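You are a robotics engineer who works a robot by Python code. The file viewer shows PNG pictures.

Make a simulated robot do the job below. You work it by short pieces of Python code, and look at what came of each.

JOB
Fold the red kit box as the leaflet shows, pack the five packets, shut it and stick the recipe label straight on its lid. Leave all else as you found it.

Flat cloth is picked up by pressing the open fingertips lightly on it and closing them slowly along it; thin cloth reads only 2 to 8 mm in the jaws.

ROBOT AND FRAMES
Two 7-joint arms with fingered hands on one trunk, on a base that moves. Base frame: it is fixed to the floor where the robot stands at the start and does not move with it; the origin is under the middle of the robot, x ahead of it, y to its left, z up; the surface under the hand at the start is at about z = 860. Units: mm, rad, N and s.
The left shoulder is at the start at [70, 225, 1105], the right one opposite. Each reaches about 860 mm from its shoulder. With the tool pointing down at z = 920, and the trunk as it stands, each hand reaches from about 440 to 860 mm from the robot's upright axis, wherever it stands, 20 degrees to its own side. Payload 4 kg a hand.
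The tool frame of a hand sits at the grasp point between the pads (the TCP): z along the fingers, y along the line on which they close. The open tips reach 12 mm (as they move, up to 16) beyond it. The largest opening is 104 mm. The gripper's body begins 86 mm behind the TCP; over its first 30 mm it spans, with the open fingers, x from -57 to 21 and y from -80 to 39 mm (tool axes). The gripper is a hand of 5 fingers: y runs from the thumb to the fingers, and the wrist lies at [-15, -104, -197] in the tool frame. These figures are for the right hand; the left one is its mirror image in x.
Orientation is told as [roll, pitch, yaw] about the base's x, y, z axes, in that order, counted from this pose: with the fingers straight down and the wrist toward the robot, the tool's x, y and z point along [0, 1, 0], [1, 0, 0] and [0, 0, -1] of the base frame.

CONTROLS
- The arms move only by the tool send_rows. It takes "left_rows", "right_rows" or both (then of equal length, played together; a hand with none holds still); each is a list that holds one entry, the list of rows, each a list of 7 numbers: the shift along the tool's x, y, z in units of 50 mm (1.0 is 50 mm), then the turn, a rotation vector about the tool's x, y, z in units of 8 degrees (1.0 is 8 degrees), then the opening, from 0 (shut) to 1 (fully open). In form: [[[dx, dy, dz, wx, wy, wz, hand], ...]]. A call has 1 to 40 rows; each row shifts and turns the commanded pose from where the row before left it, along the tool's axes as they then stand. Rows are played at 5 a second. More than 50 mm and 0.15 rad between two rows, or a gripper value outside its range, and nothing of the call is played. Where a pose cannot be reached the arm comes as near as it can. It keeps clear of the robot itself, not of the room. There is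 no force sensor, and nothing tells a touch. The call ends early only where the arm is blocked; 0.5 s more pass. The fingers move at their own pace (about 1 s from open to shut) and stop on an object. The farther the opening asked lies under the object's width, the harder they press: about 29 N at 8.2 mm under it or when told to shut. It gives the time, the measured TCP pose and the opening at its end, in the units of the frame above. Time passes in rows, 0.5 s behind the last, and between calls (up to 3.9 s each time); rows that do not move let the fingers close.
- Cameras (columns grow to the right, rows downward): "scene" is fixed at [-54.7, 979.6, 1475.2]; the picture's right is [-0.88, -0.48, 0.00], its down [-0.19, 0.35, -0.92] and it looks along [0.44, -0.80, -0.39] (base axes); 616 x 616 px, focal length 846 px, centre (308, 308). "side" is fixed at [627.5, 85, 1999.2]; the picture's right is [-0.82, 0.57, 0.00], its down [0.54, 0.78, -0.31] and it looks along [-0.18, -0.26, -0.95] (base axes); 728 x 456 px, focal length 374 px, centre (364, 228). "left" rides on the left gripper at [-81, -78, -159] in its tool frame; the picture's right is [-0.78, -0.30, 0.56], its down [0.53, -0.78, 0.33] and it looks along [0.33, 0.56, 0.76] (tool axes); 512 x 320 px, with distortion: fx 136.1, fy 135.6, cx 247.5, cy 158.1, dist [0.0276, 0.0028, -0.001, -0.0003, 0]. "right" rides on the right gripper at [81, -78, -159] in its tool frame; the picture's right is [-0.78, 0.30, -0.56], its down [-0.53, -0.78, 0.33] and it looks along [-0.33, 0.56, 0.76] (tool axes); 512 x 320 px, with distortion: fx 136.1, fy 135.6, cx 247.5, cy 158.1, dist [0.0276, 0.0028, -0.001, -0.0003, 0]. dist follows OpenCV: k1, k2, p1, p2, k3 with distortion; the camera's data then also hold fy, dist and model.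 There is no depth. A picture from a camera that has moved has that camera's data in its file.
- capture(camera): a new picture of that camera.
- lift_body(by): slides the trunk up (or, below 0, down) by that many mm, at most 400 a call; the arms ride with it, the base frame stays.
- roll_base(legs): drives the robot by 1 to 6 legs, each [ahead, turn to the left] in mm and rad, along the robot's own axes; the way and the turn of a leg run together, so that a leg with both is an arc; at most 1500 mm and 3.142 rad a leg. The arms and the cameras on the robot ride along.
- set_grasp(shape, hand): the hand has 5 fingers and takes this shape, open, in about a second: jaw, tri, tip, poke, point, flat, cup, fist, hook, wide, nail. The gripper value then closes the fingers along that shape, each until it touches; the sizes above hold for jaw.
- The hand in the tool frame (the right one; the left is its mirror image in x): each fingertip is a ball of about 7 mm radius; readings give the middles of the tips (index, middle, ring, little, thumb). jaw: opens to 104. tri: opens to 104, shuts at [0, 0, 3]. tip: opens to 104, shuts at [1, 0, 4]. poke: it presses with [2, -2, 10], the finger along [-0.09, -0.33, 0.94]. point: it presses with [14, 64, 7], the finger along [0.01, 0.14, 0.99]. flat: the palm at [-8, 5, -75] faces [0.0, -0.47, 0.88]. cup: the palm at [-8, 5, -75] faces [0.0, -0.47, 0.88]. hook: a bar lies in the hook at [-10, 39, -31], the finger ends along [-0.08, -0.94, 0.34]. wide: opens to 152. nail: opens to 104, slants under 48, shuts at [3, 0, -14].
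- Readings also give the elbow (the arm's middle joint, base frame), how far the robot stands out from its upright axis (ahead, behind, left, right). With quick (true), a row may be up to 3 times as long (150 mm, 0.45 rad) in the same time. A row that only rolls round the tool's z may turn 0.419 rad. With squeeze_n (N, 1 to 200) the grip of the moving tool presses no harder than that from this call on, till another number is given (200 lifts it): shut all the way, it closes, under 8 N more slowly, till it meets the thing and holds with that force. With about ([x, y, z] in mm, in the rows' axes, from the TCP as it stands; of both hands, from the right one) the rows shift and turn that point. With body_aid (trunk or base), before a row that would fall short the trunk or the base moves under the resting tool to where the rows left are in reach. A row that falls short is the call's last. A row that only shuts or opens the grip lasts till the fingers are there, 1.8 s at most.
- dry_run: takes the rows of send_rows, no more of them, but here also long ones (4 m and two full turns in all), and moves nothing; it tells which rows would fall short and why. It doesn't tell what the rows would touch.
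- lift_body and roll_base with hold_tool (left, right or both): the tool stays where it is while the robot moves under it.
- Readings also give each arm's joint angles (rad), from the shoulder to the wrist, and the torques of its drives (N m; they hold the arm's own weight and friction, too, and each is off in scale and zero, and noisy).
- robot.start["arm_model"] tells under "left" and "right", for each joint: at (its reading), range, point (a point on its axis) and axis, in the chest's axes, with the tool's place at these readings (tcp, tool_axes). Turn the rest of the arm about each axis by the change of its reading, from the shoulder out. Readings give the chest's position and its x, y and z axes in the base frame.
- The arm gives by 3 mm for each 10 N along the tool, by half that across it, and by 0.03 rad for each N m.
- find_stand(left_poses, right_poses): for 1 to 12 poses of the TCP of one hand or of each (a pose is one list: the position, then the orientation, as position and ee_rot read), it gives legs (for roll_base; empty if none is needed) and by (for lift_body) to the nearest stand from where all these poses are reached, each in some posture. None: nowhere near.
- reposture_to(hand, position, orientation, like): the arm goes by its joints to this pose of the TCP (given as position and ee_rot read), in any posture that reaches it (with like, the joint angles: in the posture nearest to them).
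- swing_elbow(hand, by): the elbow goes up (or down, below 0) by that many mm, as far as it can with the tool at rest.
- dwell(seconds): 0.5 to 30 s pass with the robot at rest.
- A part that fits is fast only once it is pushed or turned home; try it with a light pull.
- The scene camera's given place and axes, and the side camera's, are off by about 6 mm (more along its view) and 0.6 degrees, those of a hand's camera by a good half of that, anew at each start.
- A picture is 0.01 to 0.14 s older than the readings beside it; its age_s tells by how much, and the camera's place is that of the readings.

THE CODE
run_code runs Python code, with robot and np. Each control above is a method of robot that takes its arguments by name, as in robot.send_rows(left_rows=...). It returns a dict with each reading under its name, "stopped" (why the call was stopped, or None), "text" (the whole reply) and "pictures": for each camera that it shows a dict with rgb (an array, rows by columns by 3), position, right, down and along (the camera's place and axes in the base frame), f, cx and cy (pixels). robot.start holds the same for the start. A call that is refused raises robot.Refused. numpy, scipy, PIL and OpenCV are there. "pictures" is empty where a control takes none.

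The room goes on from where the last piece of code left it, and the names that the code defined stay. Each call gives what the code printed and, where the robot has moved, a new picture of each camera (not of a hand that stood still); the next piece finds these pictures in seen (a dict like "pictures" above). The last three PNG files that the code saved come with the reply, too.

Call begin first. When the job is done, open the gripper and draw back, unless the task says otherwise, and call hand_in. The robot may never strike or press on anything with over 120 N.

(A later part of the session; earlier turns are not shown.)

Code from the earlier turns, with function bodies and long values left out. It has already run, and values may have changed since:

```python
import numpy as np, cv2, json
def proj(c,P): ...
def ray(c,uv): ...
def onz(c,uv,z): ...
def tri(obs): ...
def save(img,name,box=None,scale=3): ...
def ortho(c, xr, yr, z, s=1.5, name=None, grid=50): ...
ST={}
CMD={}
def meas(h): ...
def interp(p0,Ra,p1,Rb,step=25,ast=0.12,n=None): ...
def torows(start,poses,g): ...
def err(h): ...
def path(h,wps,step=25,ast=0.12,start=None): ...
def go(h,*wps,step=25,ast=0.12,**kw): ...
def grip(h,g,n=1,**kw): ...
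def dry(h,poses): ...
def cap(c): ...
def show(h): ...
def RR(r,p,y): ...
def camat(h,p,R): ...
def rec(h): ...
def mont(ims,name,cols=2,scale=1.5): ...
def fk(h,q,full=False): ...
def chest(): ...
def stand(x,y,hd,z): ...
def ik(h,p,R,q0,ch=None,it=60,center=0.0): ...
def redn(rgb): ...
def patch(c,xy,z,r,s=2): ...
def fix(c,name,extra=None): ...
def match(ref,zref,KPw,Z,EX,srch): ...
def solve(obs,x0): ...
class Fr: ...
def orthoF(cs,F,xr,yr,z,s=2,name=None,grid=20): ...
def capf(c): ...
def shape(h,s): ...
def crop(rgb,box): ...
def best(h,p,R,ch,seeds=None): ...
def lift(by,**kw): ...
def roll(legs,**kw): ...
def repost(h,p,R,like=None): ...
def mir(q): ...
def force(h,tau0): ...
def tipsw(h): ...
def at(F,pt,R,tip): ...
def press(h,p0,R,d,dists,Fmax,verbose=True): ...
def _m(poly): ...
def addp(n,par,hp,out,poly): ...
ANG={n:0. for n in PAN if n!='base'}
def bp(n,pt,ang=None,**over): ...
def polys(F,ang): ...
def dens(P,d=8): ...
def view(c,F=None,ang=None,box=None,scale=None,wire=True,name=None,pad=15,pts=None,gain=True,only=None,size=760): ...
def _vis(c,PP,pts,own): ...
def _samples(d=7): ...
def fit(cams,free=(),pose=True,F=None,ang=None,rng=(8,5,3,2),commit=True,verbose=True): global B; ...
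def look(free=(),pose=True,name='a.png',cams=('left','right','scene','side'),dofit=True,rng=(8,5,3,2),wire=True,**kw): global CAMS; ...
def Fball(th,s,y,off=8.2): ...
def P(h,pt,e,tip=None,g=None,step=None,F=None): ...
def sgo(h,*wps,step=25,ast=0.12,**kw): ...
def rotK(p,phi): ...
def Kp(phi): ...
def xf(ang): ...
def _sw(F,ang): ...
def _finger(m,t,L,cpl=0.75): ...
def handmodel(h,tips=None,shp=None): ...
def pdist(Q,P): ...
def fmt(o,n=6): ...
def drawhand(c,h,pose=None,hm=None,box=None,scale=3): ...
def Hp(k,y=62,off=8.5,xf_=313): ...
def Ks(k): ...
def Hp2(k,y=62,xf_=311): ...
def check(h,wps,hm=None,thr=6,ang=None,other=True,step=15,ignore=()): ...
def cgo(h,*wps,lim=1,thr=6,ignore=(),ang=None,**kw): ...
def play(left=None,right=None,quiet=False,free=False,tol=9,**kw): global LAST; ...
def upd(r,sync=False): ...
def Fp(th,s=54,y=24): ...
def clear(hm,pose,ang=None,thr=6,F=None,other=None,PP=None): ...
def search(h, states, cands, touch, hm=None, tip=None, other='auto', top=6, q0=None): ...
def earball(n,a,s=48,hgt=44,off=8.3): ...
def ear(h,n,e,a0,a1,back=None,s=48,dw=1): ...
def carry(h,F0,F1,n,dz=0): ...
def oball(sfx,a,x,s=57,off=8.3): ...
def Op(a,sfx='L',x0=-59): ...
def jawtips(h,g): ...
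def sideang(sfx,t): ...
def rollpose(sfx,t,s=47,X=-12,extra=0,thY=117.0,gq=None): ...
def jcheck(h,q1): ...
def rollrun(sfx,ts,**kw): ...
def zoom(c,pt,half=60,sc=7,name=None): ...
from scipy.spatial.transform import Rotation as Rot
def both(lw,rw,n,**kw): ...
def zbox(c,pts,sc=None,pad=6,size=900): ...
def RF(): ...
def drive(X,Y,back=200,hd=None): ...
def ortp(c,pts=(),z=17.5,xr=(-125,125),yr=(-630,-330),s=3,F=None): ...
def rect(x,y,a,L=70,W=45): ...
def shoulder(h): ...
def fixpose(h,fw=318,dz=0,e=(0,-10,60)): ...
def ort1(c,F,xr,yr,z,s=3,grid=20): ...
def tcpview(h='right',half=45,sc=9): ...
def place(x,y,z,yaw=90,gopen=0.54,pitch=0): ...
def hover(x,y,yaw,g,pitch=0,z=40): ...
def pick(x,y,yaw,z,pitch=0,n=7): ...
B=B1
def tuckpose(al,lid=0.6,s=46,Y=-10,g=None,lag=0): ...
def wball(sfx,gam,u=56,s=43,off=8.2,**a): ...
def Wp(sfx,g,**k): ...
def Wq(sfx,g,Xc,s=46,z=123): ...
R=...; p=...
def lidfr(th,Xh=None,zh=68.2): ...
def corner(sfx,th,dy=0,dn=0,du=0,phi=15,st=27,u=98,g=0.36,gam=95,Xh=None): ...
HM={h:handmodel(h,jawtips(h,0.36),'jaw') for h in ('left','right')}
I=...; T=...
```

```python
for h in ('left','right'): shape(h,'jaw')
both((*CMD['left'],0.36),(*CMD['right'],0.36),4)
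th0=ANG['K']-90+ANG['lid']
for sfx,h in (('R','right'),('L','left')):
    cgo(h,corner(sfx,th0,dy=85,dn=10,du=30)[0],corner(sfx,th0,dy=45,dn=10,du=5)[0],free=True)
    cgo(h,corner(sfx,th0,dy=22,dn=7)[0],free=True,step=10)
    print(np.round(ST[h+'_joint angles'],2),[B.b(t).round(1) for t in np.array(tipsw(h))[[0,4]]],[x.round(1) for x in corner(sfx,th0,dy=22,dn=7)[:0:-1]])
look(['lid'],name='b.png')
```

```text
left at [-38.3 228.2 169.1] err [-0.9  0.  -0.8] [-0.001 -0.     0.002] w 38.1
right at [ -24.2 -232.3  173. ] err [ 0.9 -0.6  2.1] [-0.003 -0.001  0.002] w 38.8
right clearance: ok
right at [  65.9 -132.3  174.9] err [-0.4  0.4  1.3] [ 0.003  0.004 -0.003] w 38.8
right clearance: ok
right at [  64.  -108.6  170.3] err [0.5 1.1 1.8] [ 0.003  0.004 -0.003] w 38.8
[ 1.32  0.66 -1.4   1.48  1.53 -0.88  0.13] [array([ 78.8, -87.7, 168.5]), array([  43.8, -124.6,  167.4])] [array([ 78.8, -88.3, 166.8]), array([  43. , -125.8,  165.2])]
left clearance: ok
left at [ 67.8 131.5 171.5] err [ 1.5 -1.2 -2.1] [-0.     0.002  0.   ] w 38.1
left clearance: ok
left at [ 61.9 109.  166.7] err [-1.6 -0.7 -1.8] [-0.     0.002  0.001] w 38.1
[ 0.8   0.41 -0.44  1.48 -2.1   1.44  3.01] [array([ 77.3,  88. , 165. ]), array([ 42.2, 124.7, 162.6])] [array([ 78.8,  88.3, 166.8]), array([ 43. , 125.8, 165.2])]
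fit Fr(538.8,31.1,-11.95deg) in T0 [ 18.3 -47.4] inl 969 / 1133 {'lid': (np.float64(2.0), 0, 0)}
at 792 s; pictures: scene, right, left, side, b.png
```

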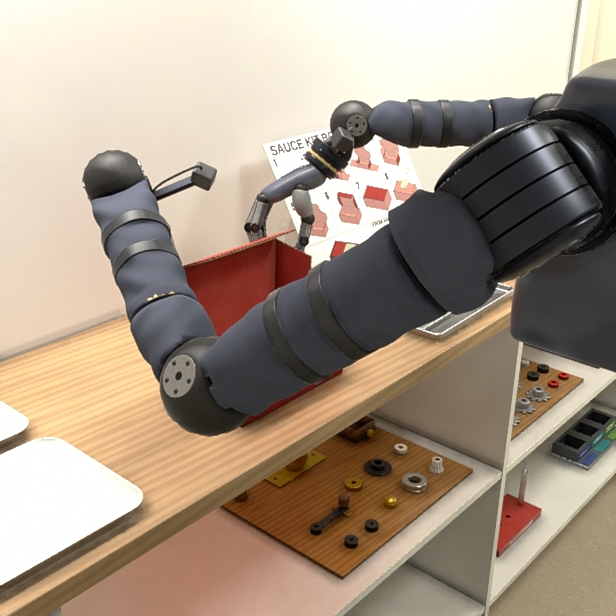

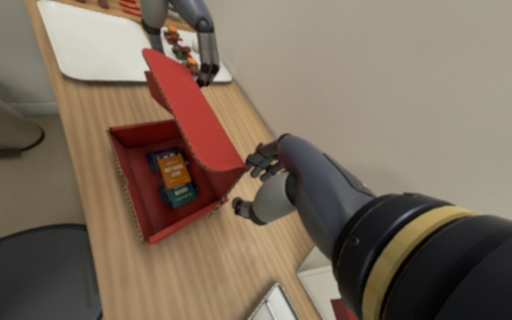

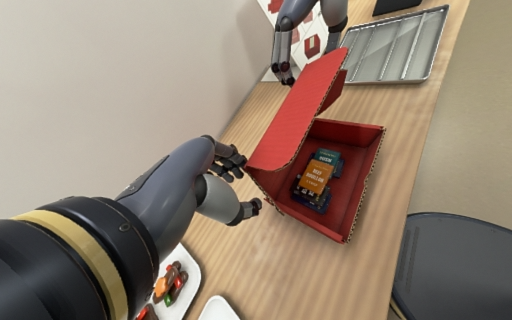

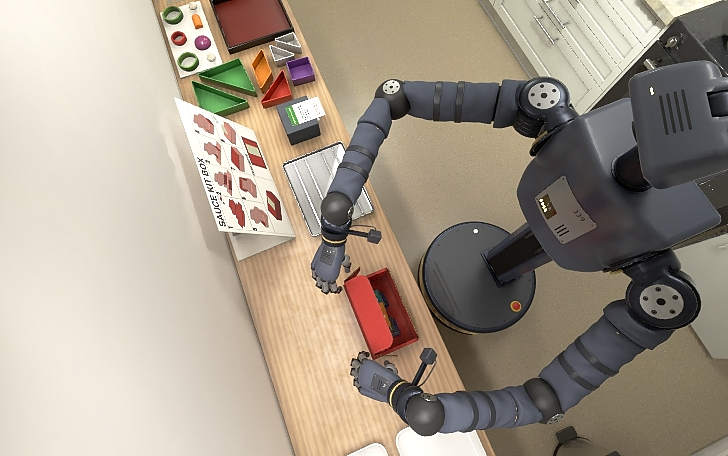

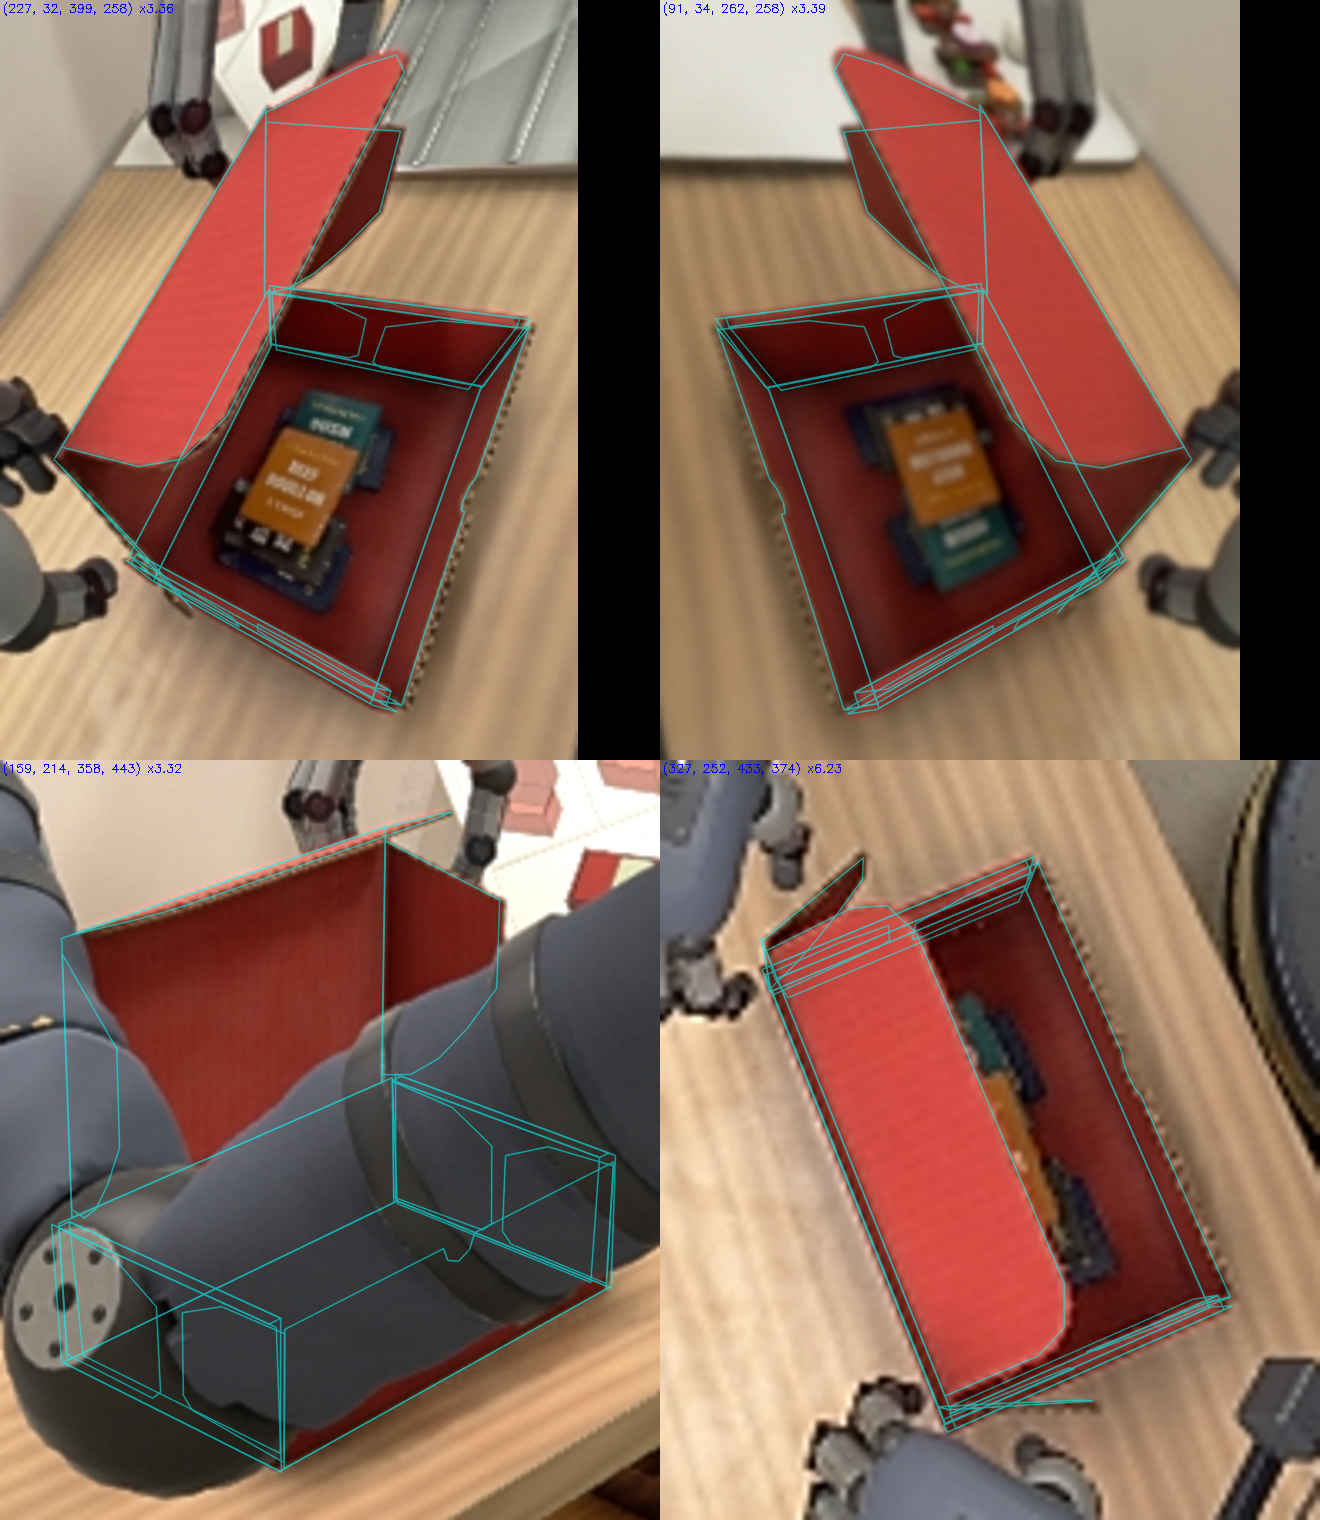

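```python
for h,sfx in (('left','L'),('right','R')):
    q=np.array(ST[h+'_joint angles'])
    for t in (2,10,20,35,50):
        w=corner(sfx,t)[0]; q,er,mar,el=ik(h,w[0],w[1],q,None,60,0.0); print(h,t,np.round(q,2),round(er,2),mar.min().round(2))
print(ST["left joints allow a turn about the tool's z of"])
print(dry('left',[corner('L',t)[0] for t in np.arange(2,50.1,3)])[:100])
```

```text
left 2 [ 0.76  0.3  -0.35  1.5  -2.22  1.53  3.  ] 0.12 0.0
left 10 [ 0.65  0.33 -0.34  1.68 -2.27  1.44  2.99] 0.0 0.01
left 20 [ 0.5   0.37 -0.32  1.85 -2.34  1.3   2.95] 0.0 0.05
left 35 [ 0.27  0.41 -0.3   2.03 -2.45  1.02  2.85] 0.0 0.16
left 50 [ 0.04  0.43 -0.3   2.08 -2.52  0.64  2.67] 0.0 0.33
right 2 [ 1.33  0.63 -1.42  1.5   1.49 -0.88  0.2 ] 0.0 1.02
right 10 [ 1.31  0.71 -1.45  1.67  1.28 -0.76  0.35] 0.0 0.84
right 20 [ 1.25  0.78 -1.47  1.85  0.92 -0.67  0.56] 0.0 0.67
right 35 [ 1.02  0.84 -1.39  2.02  0.32 -0.64  0.8 ] 0.0 0.49
right 50 [ 0.69  0.84 -1.24  2.07 -0.27 -0.6   0.95] 0.0 0.44
[1.396, 0.0]
every row is in reach
left fingertips at the last pose, as now bent (base frame): [[550.0, 95.0, 998
at 792 s; pictures: scene, side
```

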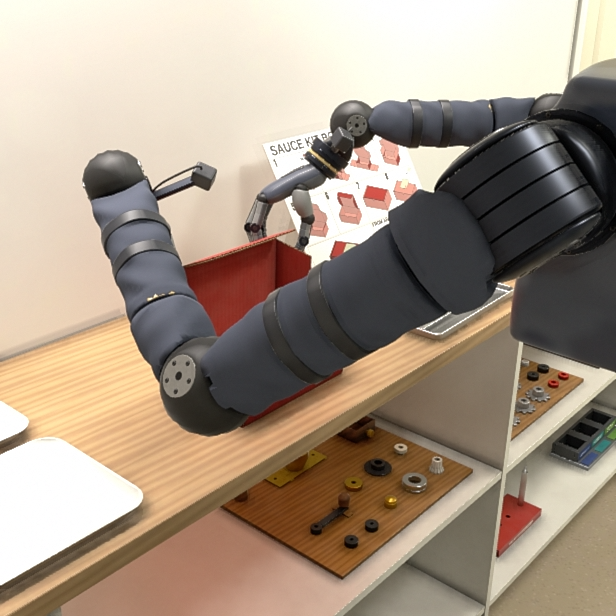

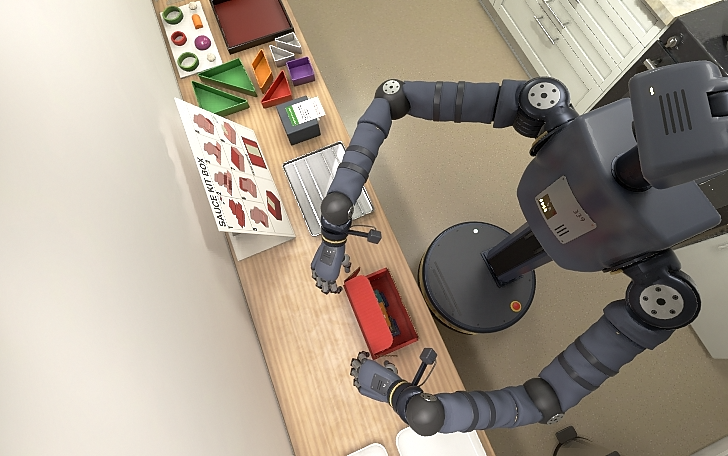

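```python
def both_corner(L,**kw):
    return play(left=[corner('L',**a)[0] for a in L],right=[corner('R',**a)[0] for a in L],**kw)
th0=ANG['K']-90+ANG['lid']
both_corner([dict(th=th0,dy=d,dn=np.interp(d,[0,22],[1,7])) for d in (18,14,11,8,5,2,0,-1,-1)])
ANG.update(wL=92,wR=92)
look(['wL','wR','lid'],name='b.png')
for h in ('left','right'): print([B.b(t).round(1) for t in np.array(tipsw(h))[[0,4]]])
```

```text
left at [ 58.4  87.1 168.6] err [-1.   0.4  0.2] [-0.001 -0.003  0.001] w 37.9
right at [ 59.2 -88.3 167.8] err [-0.3 -1.7 -0.6] [-0.002  0.003  0.001] w 39.4
fit Fr(537.7,31.5,-11.99deg) in T0 [ 17.  -47.1] inl 858 / 984 {'wL': (np.float64(95.2), 57, 68), 'wR': (np.float64(90.0), 82, 99), 'lid': (np.float64(3.0), 0, 0)}
[array([ 74.9,  66. , 166.7]), array([ 38.2, 104.9, 164.9])]
[array([ 75.1, -67.5, 165.6]), array([  39.6, -105.4,  164.9])]
at 795 s; pictures: scene, right, left, side, b.png
```

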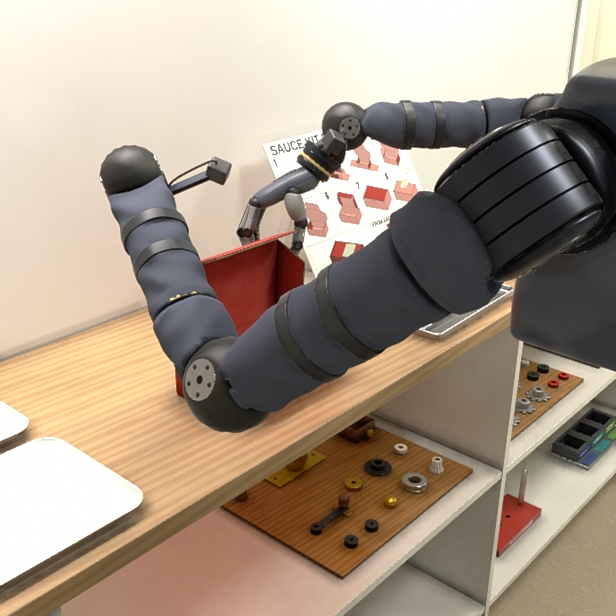

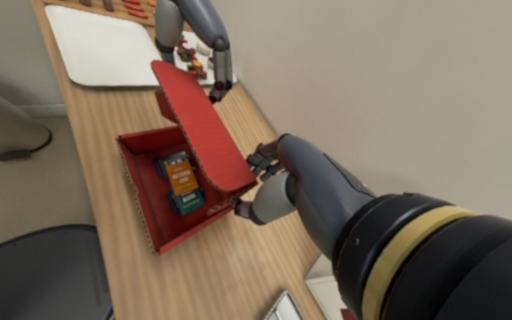

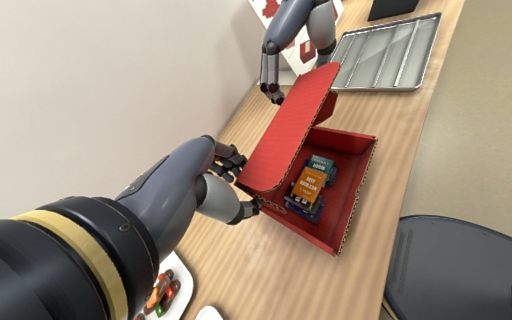

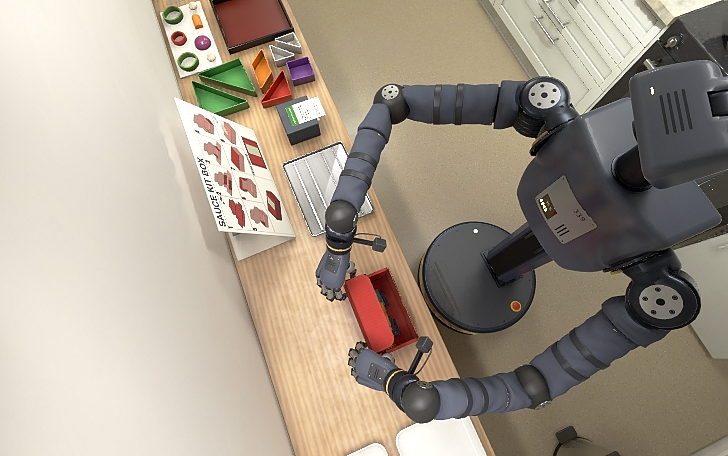

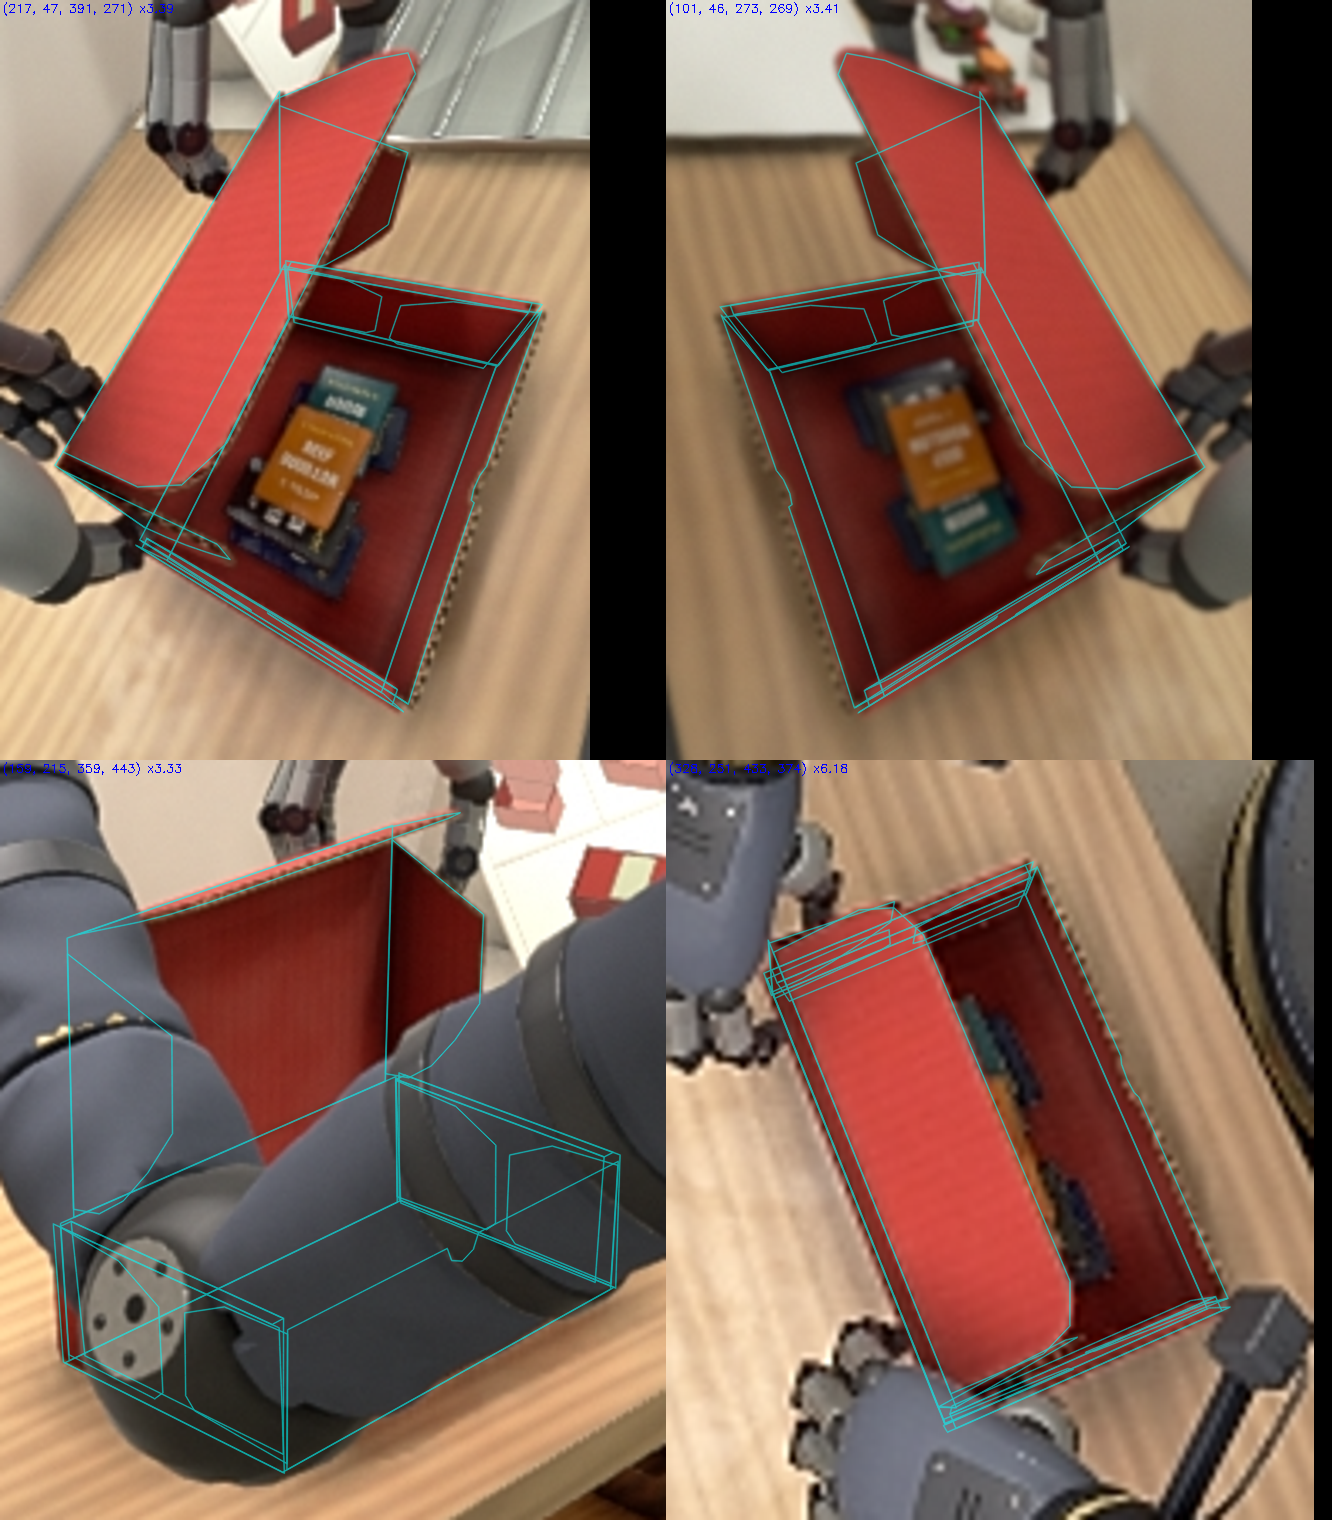

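```python
def both_c(ths,du,Xh,dyL=-1.5,dyR=-2.7,dn=0,**kw):
    L_=[];R_=[]
    for t in ths:
        f=lambda v:(np.interp(t,*v) if isinstance(v,tuple) else v)
        L_.append(corner('L',t,dy=dyL,du=f(du),Xh=f(Xh),dn=dn)[0]); R_.append(corner('R',t,dy=dyR,du=f(du),Xh=f(Xh),dn=dn)[0])
    return play(left=L_,right=R_,**kw)
both_c([2.4,2.4]+list(np.arange(4,26.1,2)),du=([2,8],[0,-3]),Xh=([2,12],[67.5,64.5]))
ANG.update(K=92,lid=22,wL=95,wR=94)
look(['wL','wR','lid','K'],name='b.png')
```

```text
left at [ 13.9  86.9 154.6] err [-1.7  0.8  2. ] [ 0.001 -0.004 -0.004] w 38.6
right at [ 16.8 -84.8 152. ] err [ 1.3  0.2 -0.6] [0.002 0.005 0.004] w 38.6
fit Fr(540.7,30.9,-11.86deg) in T0 [ 20.2 -47.3] inl 780 / 956 {'wL': (np.float64(95.9), 70, 73), 'wR': (np.float64(94.7), 77, 94), 'lid': (np.float64(8.9), 0, 0), 'K': (np.float64(101.6), 52, 56)}
at 798 s; pictures: scene, right, left, side, b.png
```

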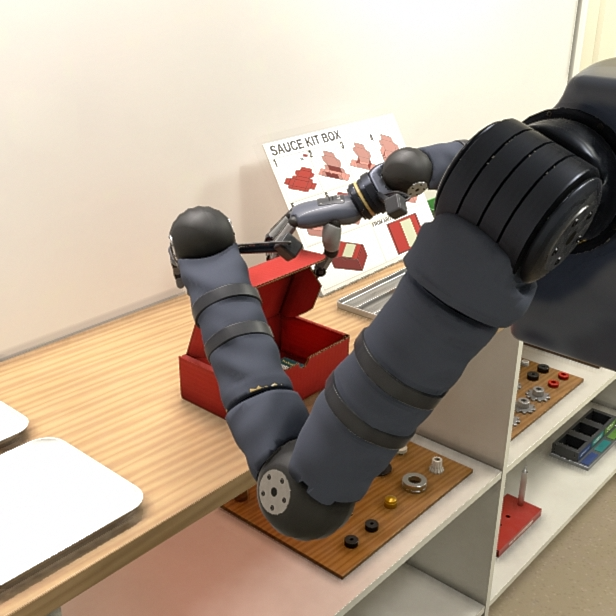

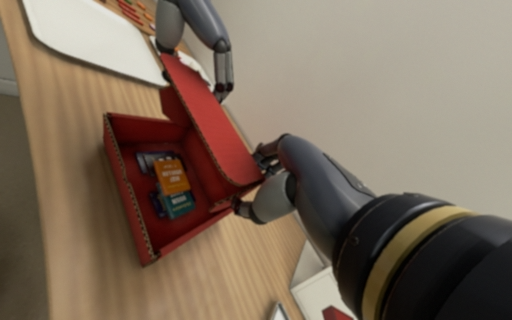

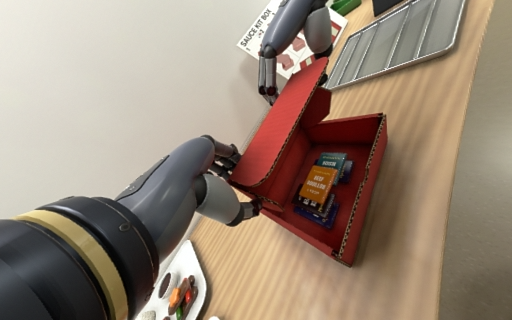

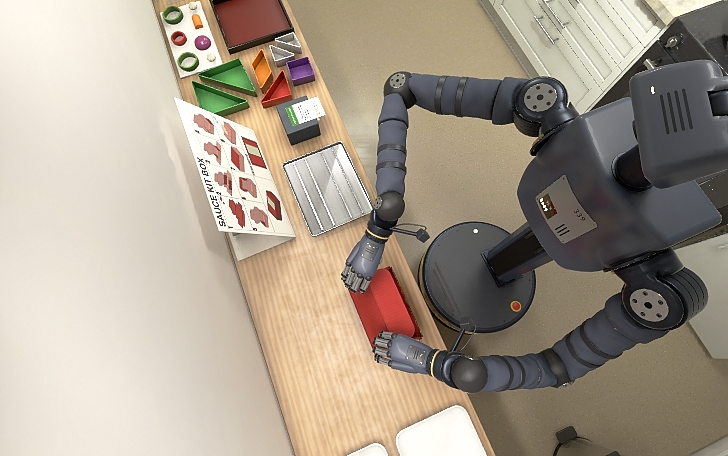

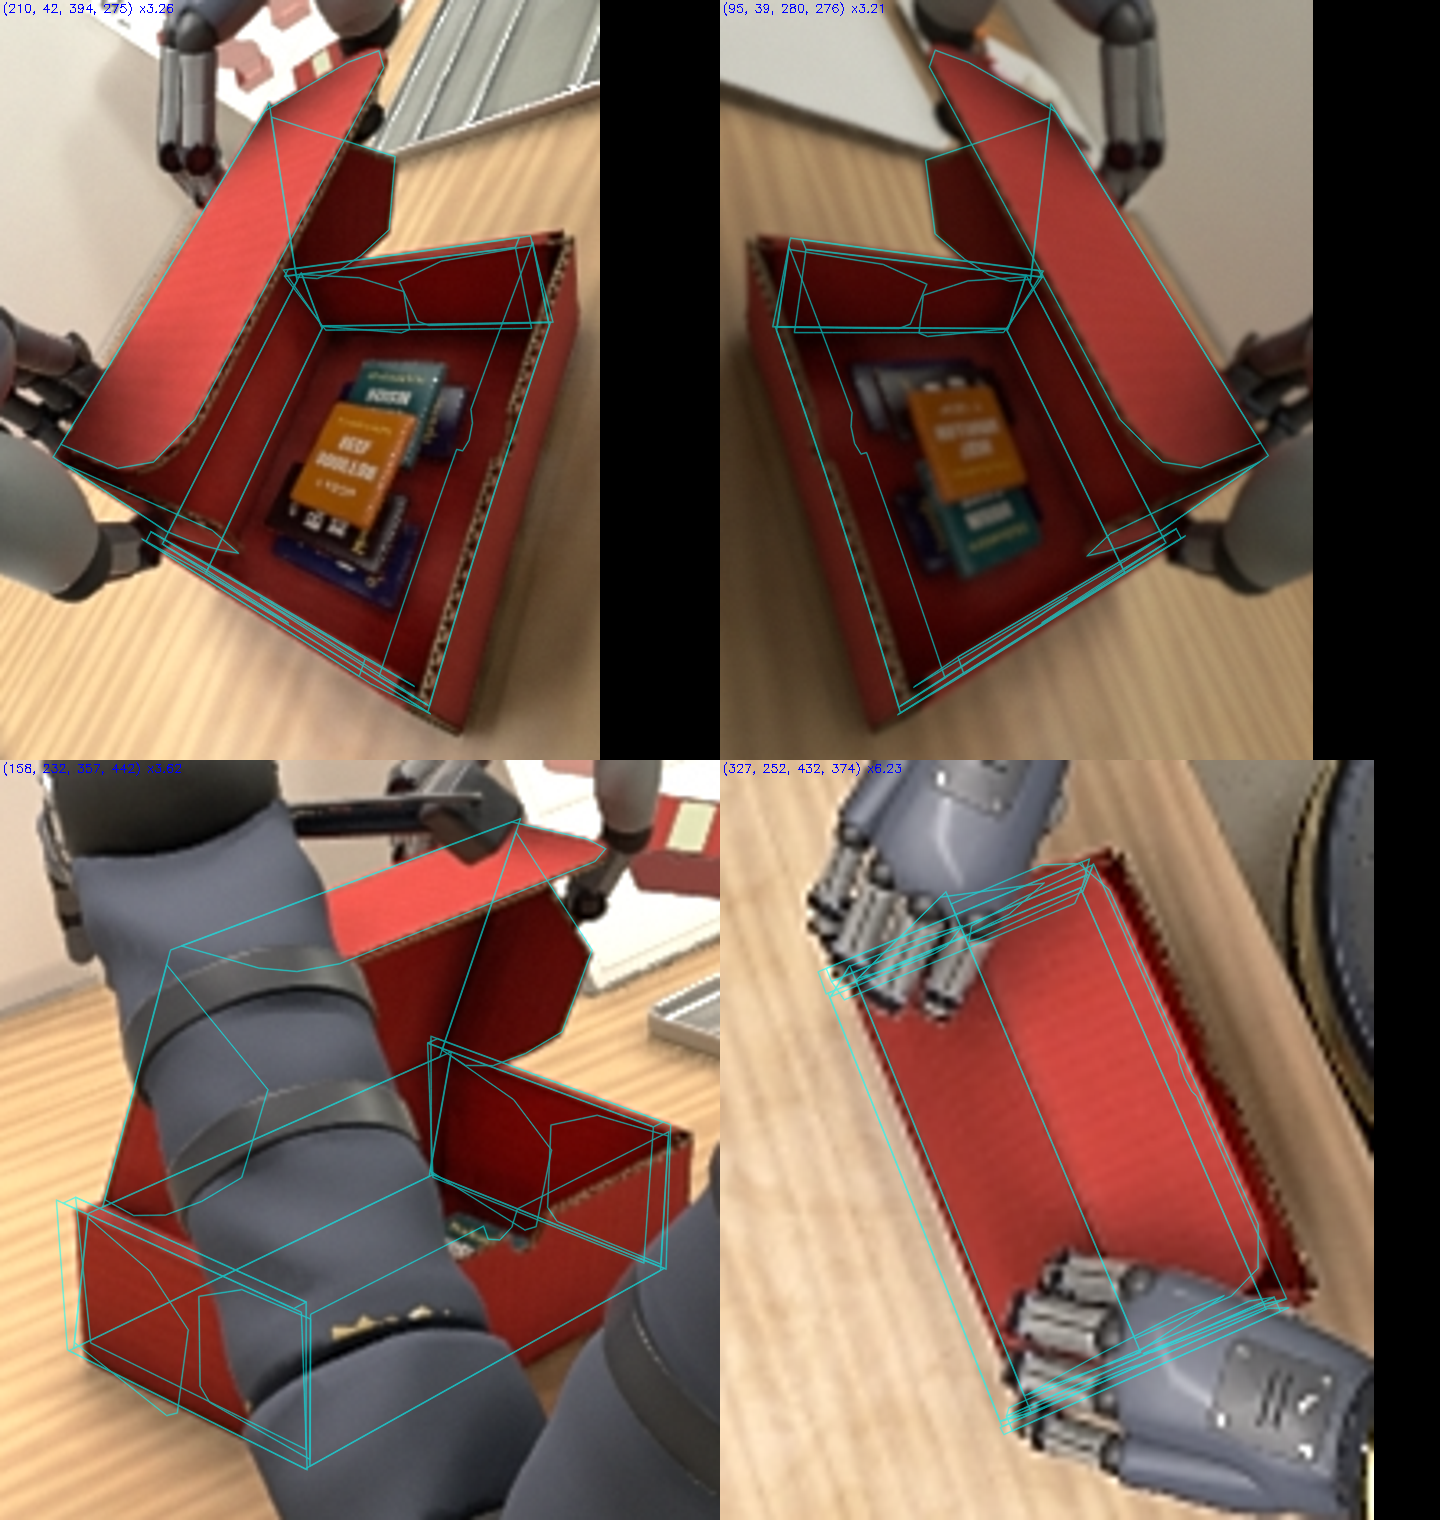

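```python
import inspect
Bold=Fr(537.7,31.5,np.radians(-11.99))
B=Fr(527,33.5,np.radians(-11.9)); ANG['K']=92.5; ANG['lid']=18
look(['lid'])
print(B.o,np.degrees(B.yaw),ANG)
for h in ('left','right'): print(h, np.round([B.b(t) for t in tipsw(h)]))
```

```text
fit Fr(529.4,33.4,-11.51deg) in T0 [  8.6 -46.7] inl 890 / 1104 {'lid': (np.float64(18.2), 0, 0)}
[529.3956848   33.44110913 860.        ] -11.5063508341503 {'F': np.float64(88.22830180824072), 'K': 92.5, 'lid': np.float64(18.169793644164574), 'tuck': np.float64(65.86608627491414), 'feL': np.float64(91.79435597922559), 'keL': np.float64(88.62203994375442), 'wL': np.float64(95.86088222600941), 'oL': 89, 'rL': 90, 'iL': 90, 'feR': np.float64(92.06244410647001), 'keR': np.float64(88.23494390043645), 'wR': np.float64(94.74649650630654), 'oR': 90, 'rR': 90, 'iR': 90, 'tilt': 0}
left [[ 38.  65. 159.]
 [ 49.  77. 160.]
 [ 60.  91. 164.]
 [ 67. 102. 177.]
 [  6. 104. 142.]]
right [[  39.  -64.  156.]
 [  51.  -77.  156.]
 [  61.  -89.  161.]
 [  70. -100.  174.]
 [   7. -102.  141.]]
at 798 s; pictures: a.png
```

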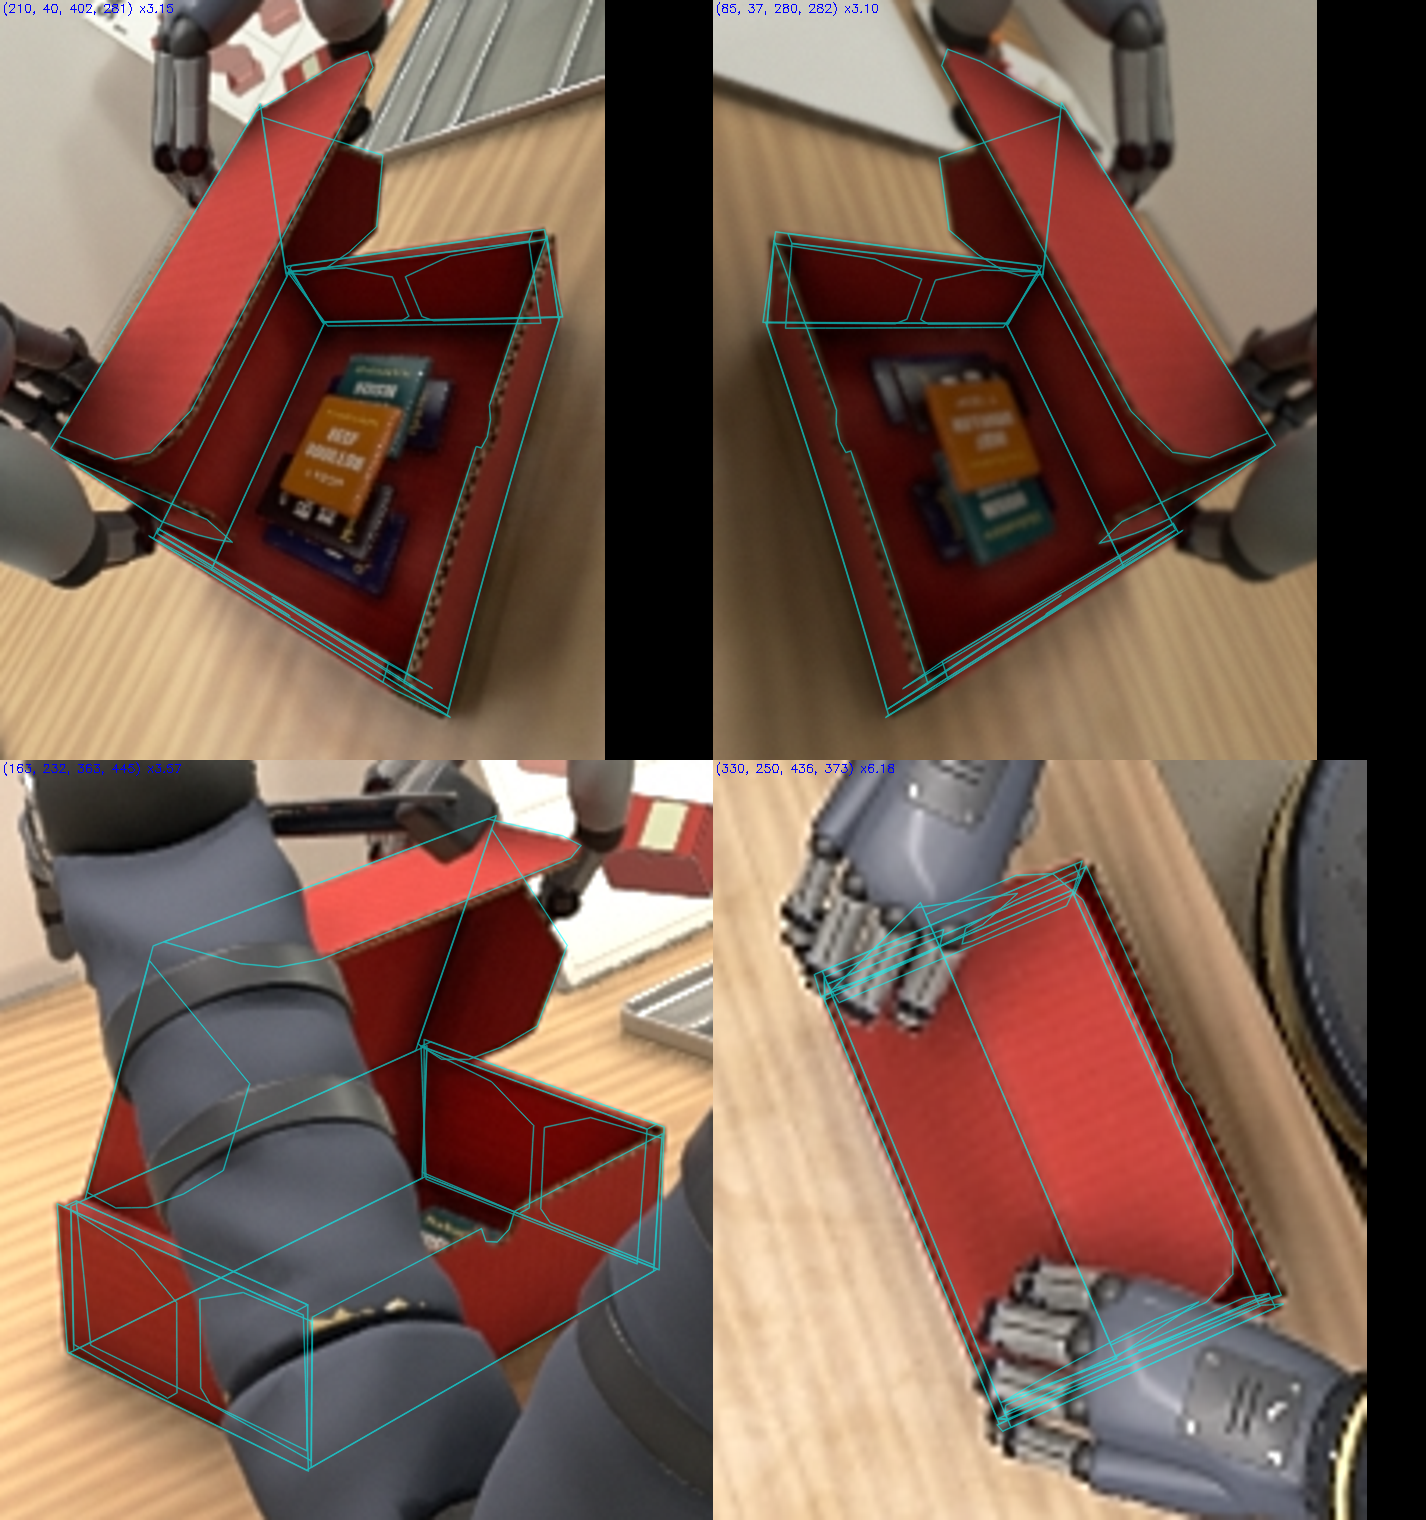

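```python
ims=[]
for n,pt in (('left',[55,-99,68]),('right',[55,99,68]),('scene',[55,-99,68]),('left',[50,99,68]),('right',[50,-99,68]),('scene',[50,99,68])):
    c=CAMS[n]
    ims.append(zoom(c,B.w(np.array(pt,float)),24 if n!='scene' else 36,10 if n!='scene' else 6.67))
mont(ims,'a.png',3,1)
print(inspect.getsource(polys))
for k,v in polys(B,ANG).items() if isinstance(polys(B,ANG),dict) else []:
    if k in('wL','wR','tuck'): print(k,np.round([B.b(p) for p in v]))
```

```text
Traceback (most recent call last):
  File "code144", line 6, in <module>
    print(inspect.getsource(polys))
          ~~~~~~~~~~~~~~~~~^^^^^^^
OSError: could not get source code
at 798 s; pictures: a.png
```

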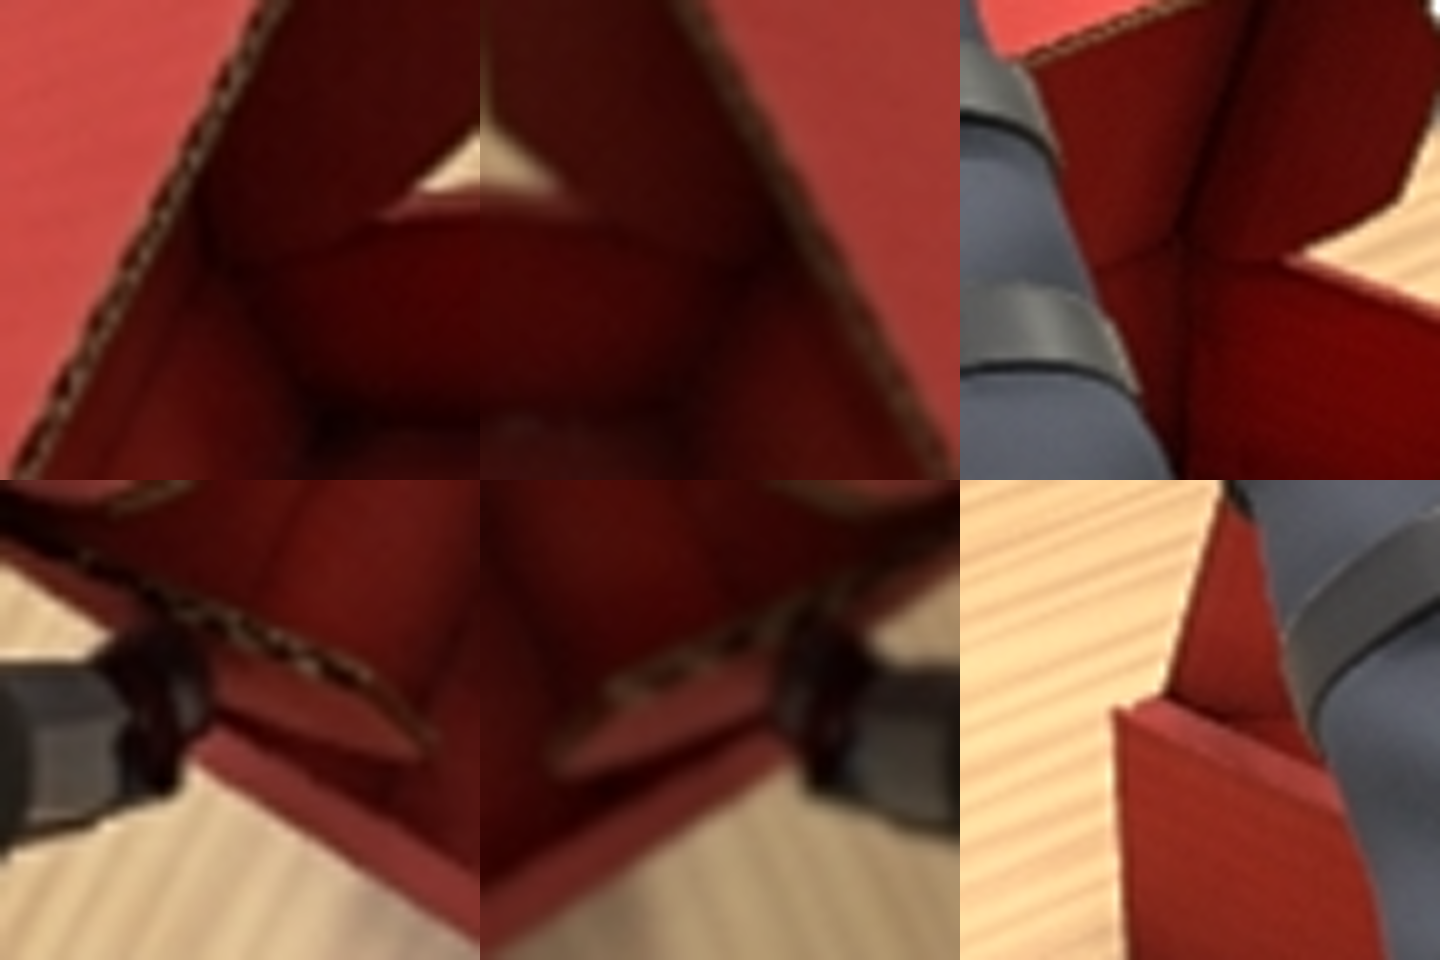

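```python
for th in (18,20,22):
  for sfx,h,dy in (('L','left',-1.5),('R','right',-2.7)):
    w=corner(sfx,th,dy=dy,du=-5,Xh=64)[0]
    print(th,h,np.round(B.b(w[0])-B.b(CMD[h][0]),1),np.round(np.degrees(Rot.from_matrix(w[1]@CMD[h][1].T).as_rotvec()),1))
for th in (32,40,48):
  for sfx,h,dy in (('L','left',-1.5),('R','right',-2.7)):
    w,T,I=corner(sfx,th,dy=dy,du=-12,Xh=64); print(th,h,np.round(T),np.round(I))
show('left');show('right')
```

```text
18 left [3.1 0.4 4.1] [1.6 7.8 0.5]
18 right [4.6 0.3 4.1] [1.6 7.8 0.5]
20 left [0.1 0.4 2.8] [1.2 5.9 0.5]
20 right [1.5 0.3 2.8] [1.2 5.9 0.5]
22 left [-2.9  0.4  1.4] [0.8 3.9 0.5]
22 right [-1.5  0.3  1.4] [0.8 3.9 0.5]
32 left [ -5. 102. 127.] [ 25.  65. 145.]
32 right [  -5. -101.  127.] [ 25. -64. 145.]
40 left [-12. 102. 116.] [ 15.  65. 139.]
40 right [ -12. -101.  116.] [ 15. -64. 139.]
48 left [-18. 102. 105.] [  6.  65. 132.]
48 right [ -18. -101.  105.] [  6. -64. 132.]
left [569.3, 113.7, 1014.6] [0.041, -0.338, -0.955] q [0.368, 0.312, -0.241, 1.953, -2.414, 1.25, 2.848] elbow [262.7, 396.2, 997.9]
right [536.5, -54.9, 1012.0] [-0.033, -0.333, 0.534] q [1.145, 0.805, -1.422, 1.936, 0.675, -0.663, 0.661] elbow [195.6, -378.5, 1186.7]
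at 798 s; pictures: none, as the robot has not moved
```

```python
r=both_c([23,25,27,29,31,33,35],([23,35],[-6.5,-12]),64,tol=15)
ANG['lid']=31
look(['lid'])
for h in ('left','right'): print(h, np.round([B.b(t) for t in tipsw(h)])[[0,4]])
```

```text
left at [  5.2  86.6 138.3] err [-2.3  0.4  1.7] [-0.     0.006  0.001] w 37.1
right at [  7.1 -85.  136.7] err [-0.5 -0.   0.1] [-0.004  0.003  0.003] w 38.3
fit Fr(526.7,34.0,-10.99deg) in T0 [  5.9 -46.6] inl 891 / 1114 {'lid': (np.float64(31.1), 6, 41)}
left [[ 23.  66. 145.]
 [ -7. 103. 124.]]
right [[  23.  -64.  142.]
 [  -7. -102.  123.]]
at 800 s; pictures: scene, right, left, side, a.png
```

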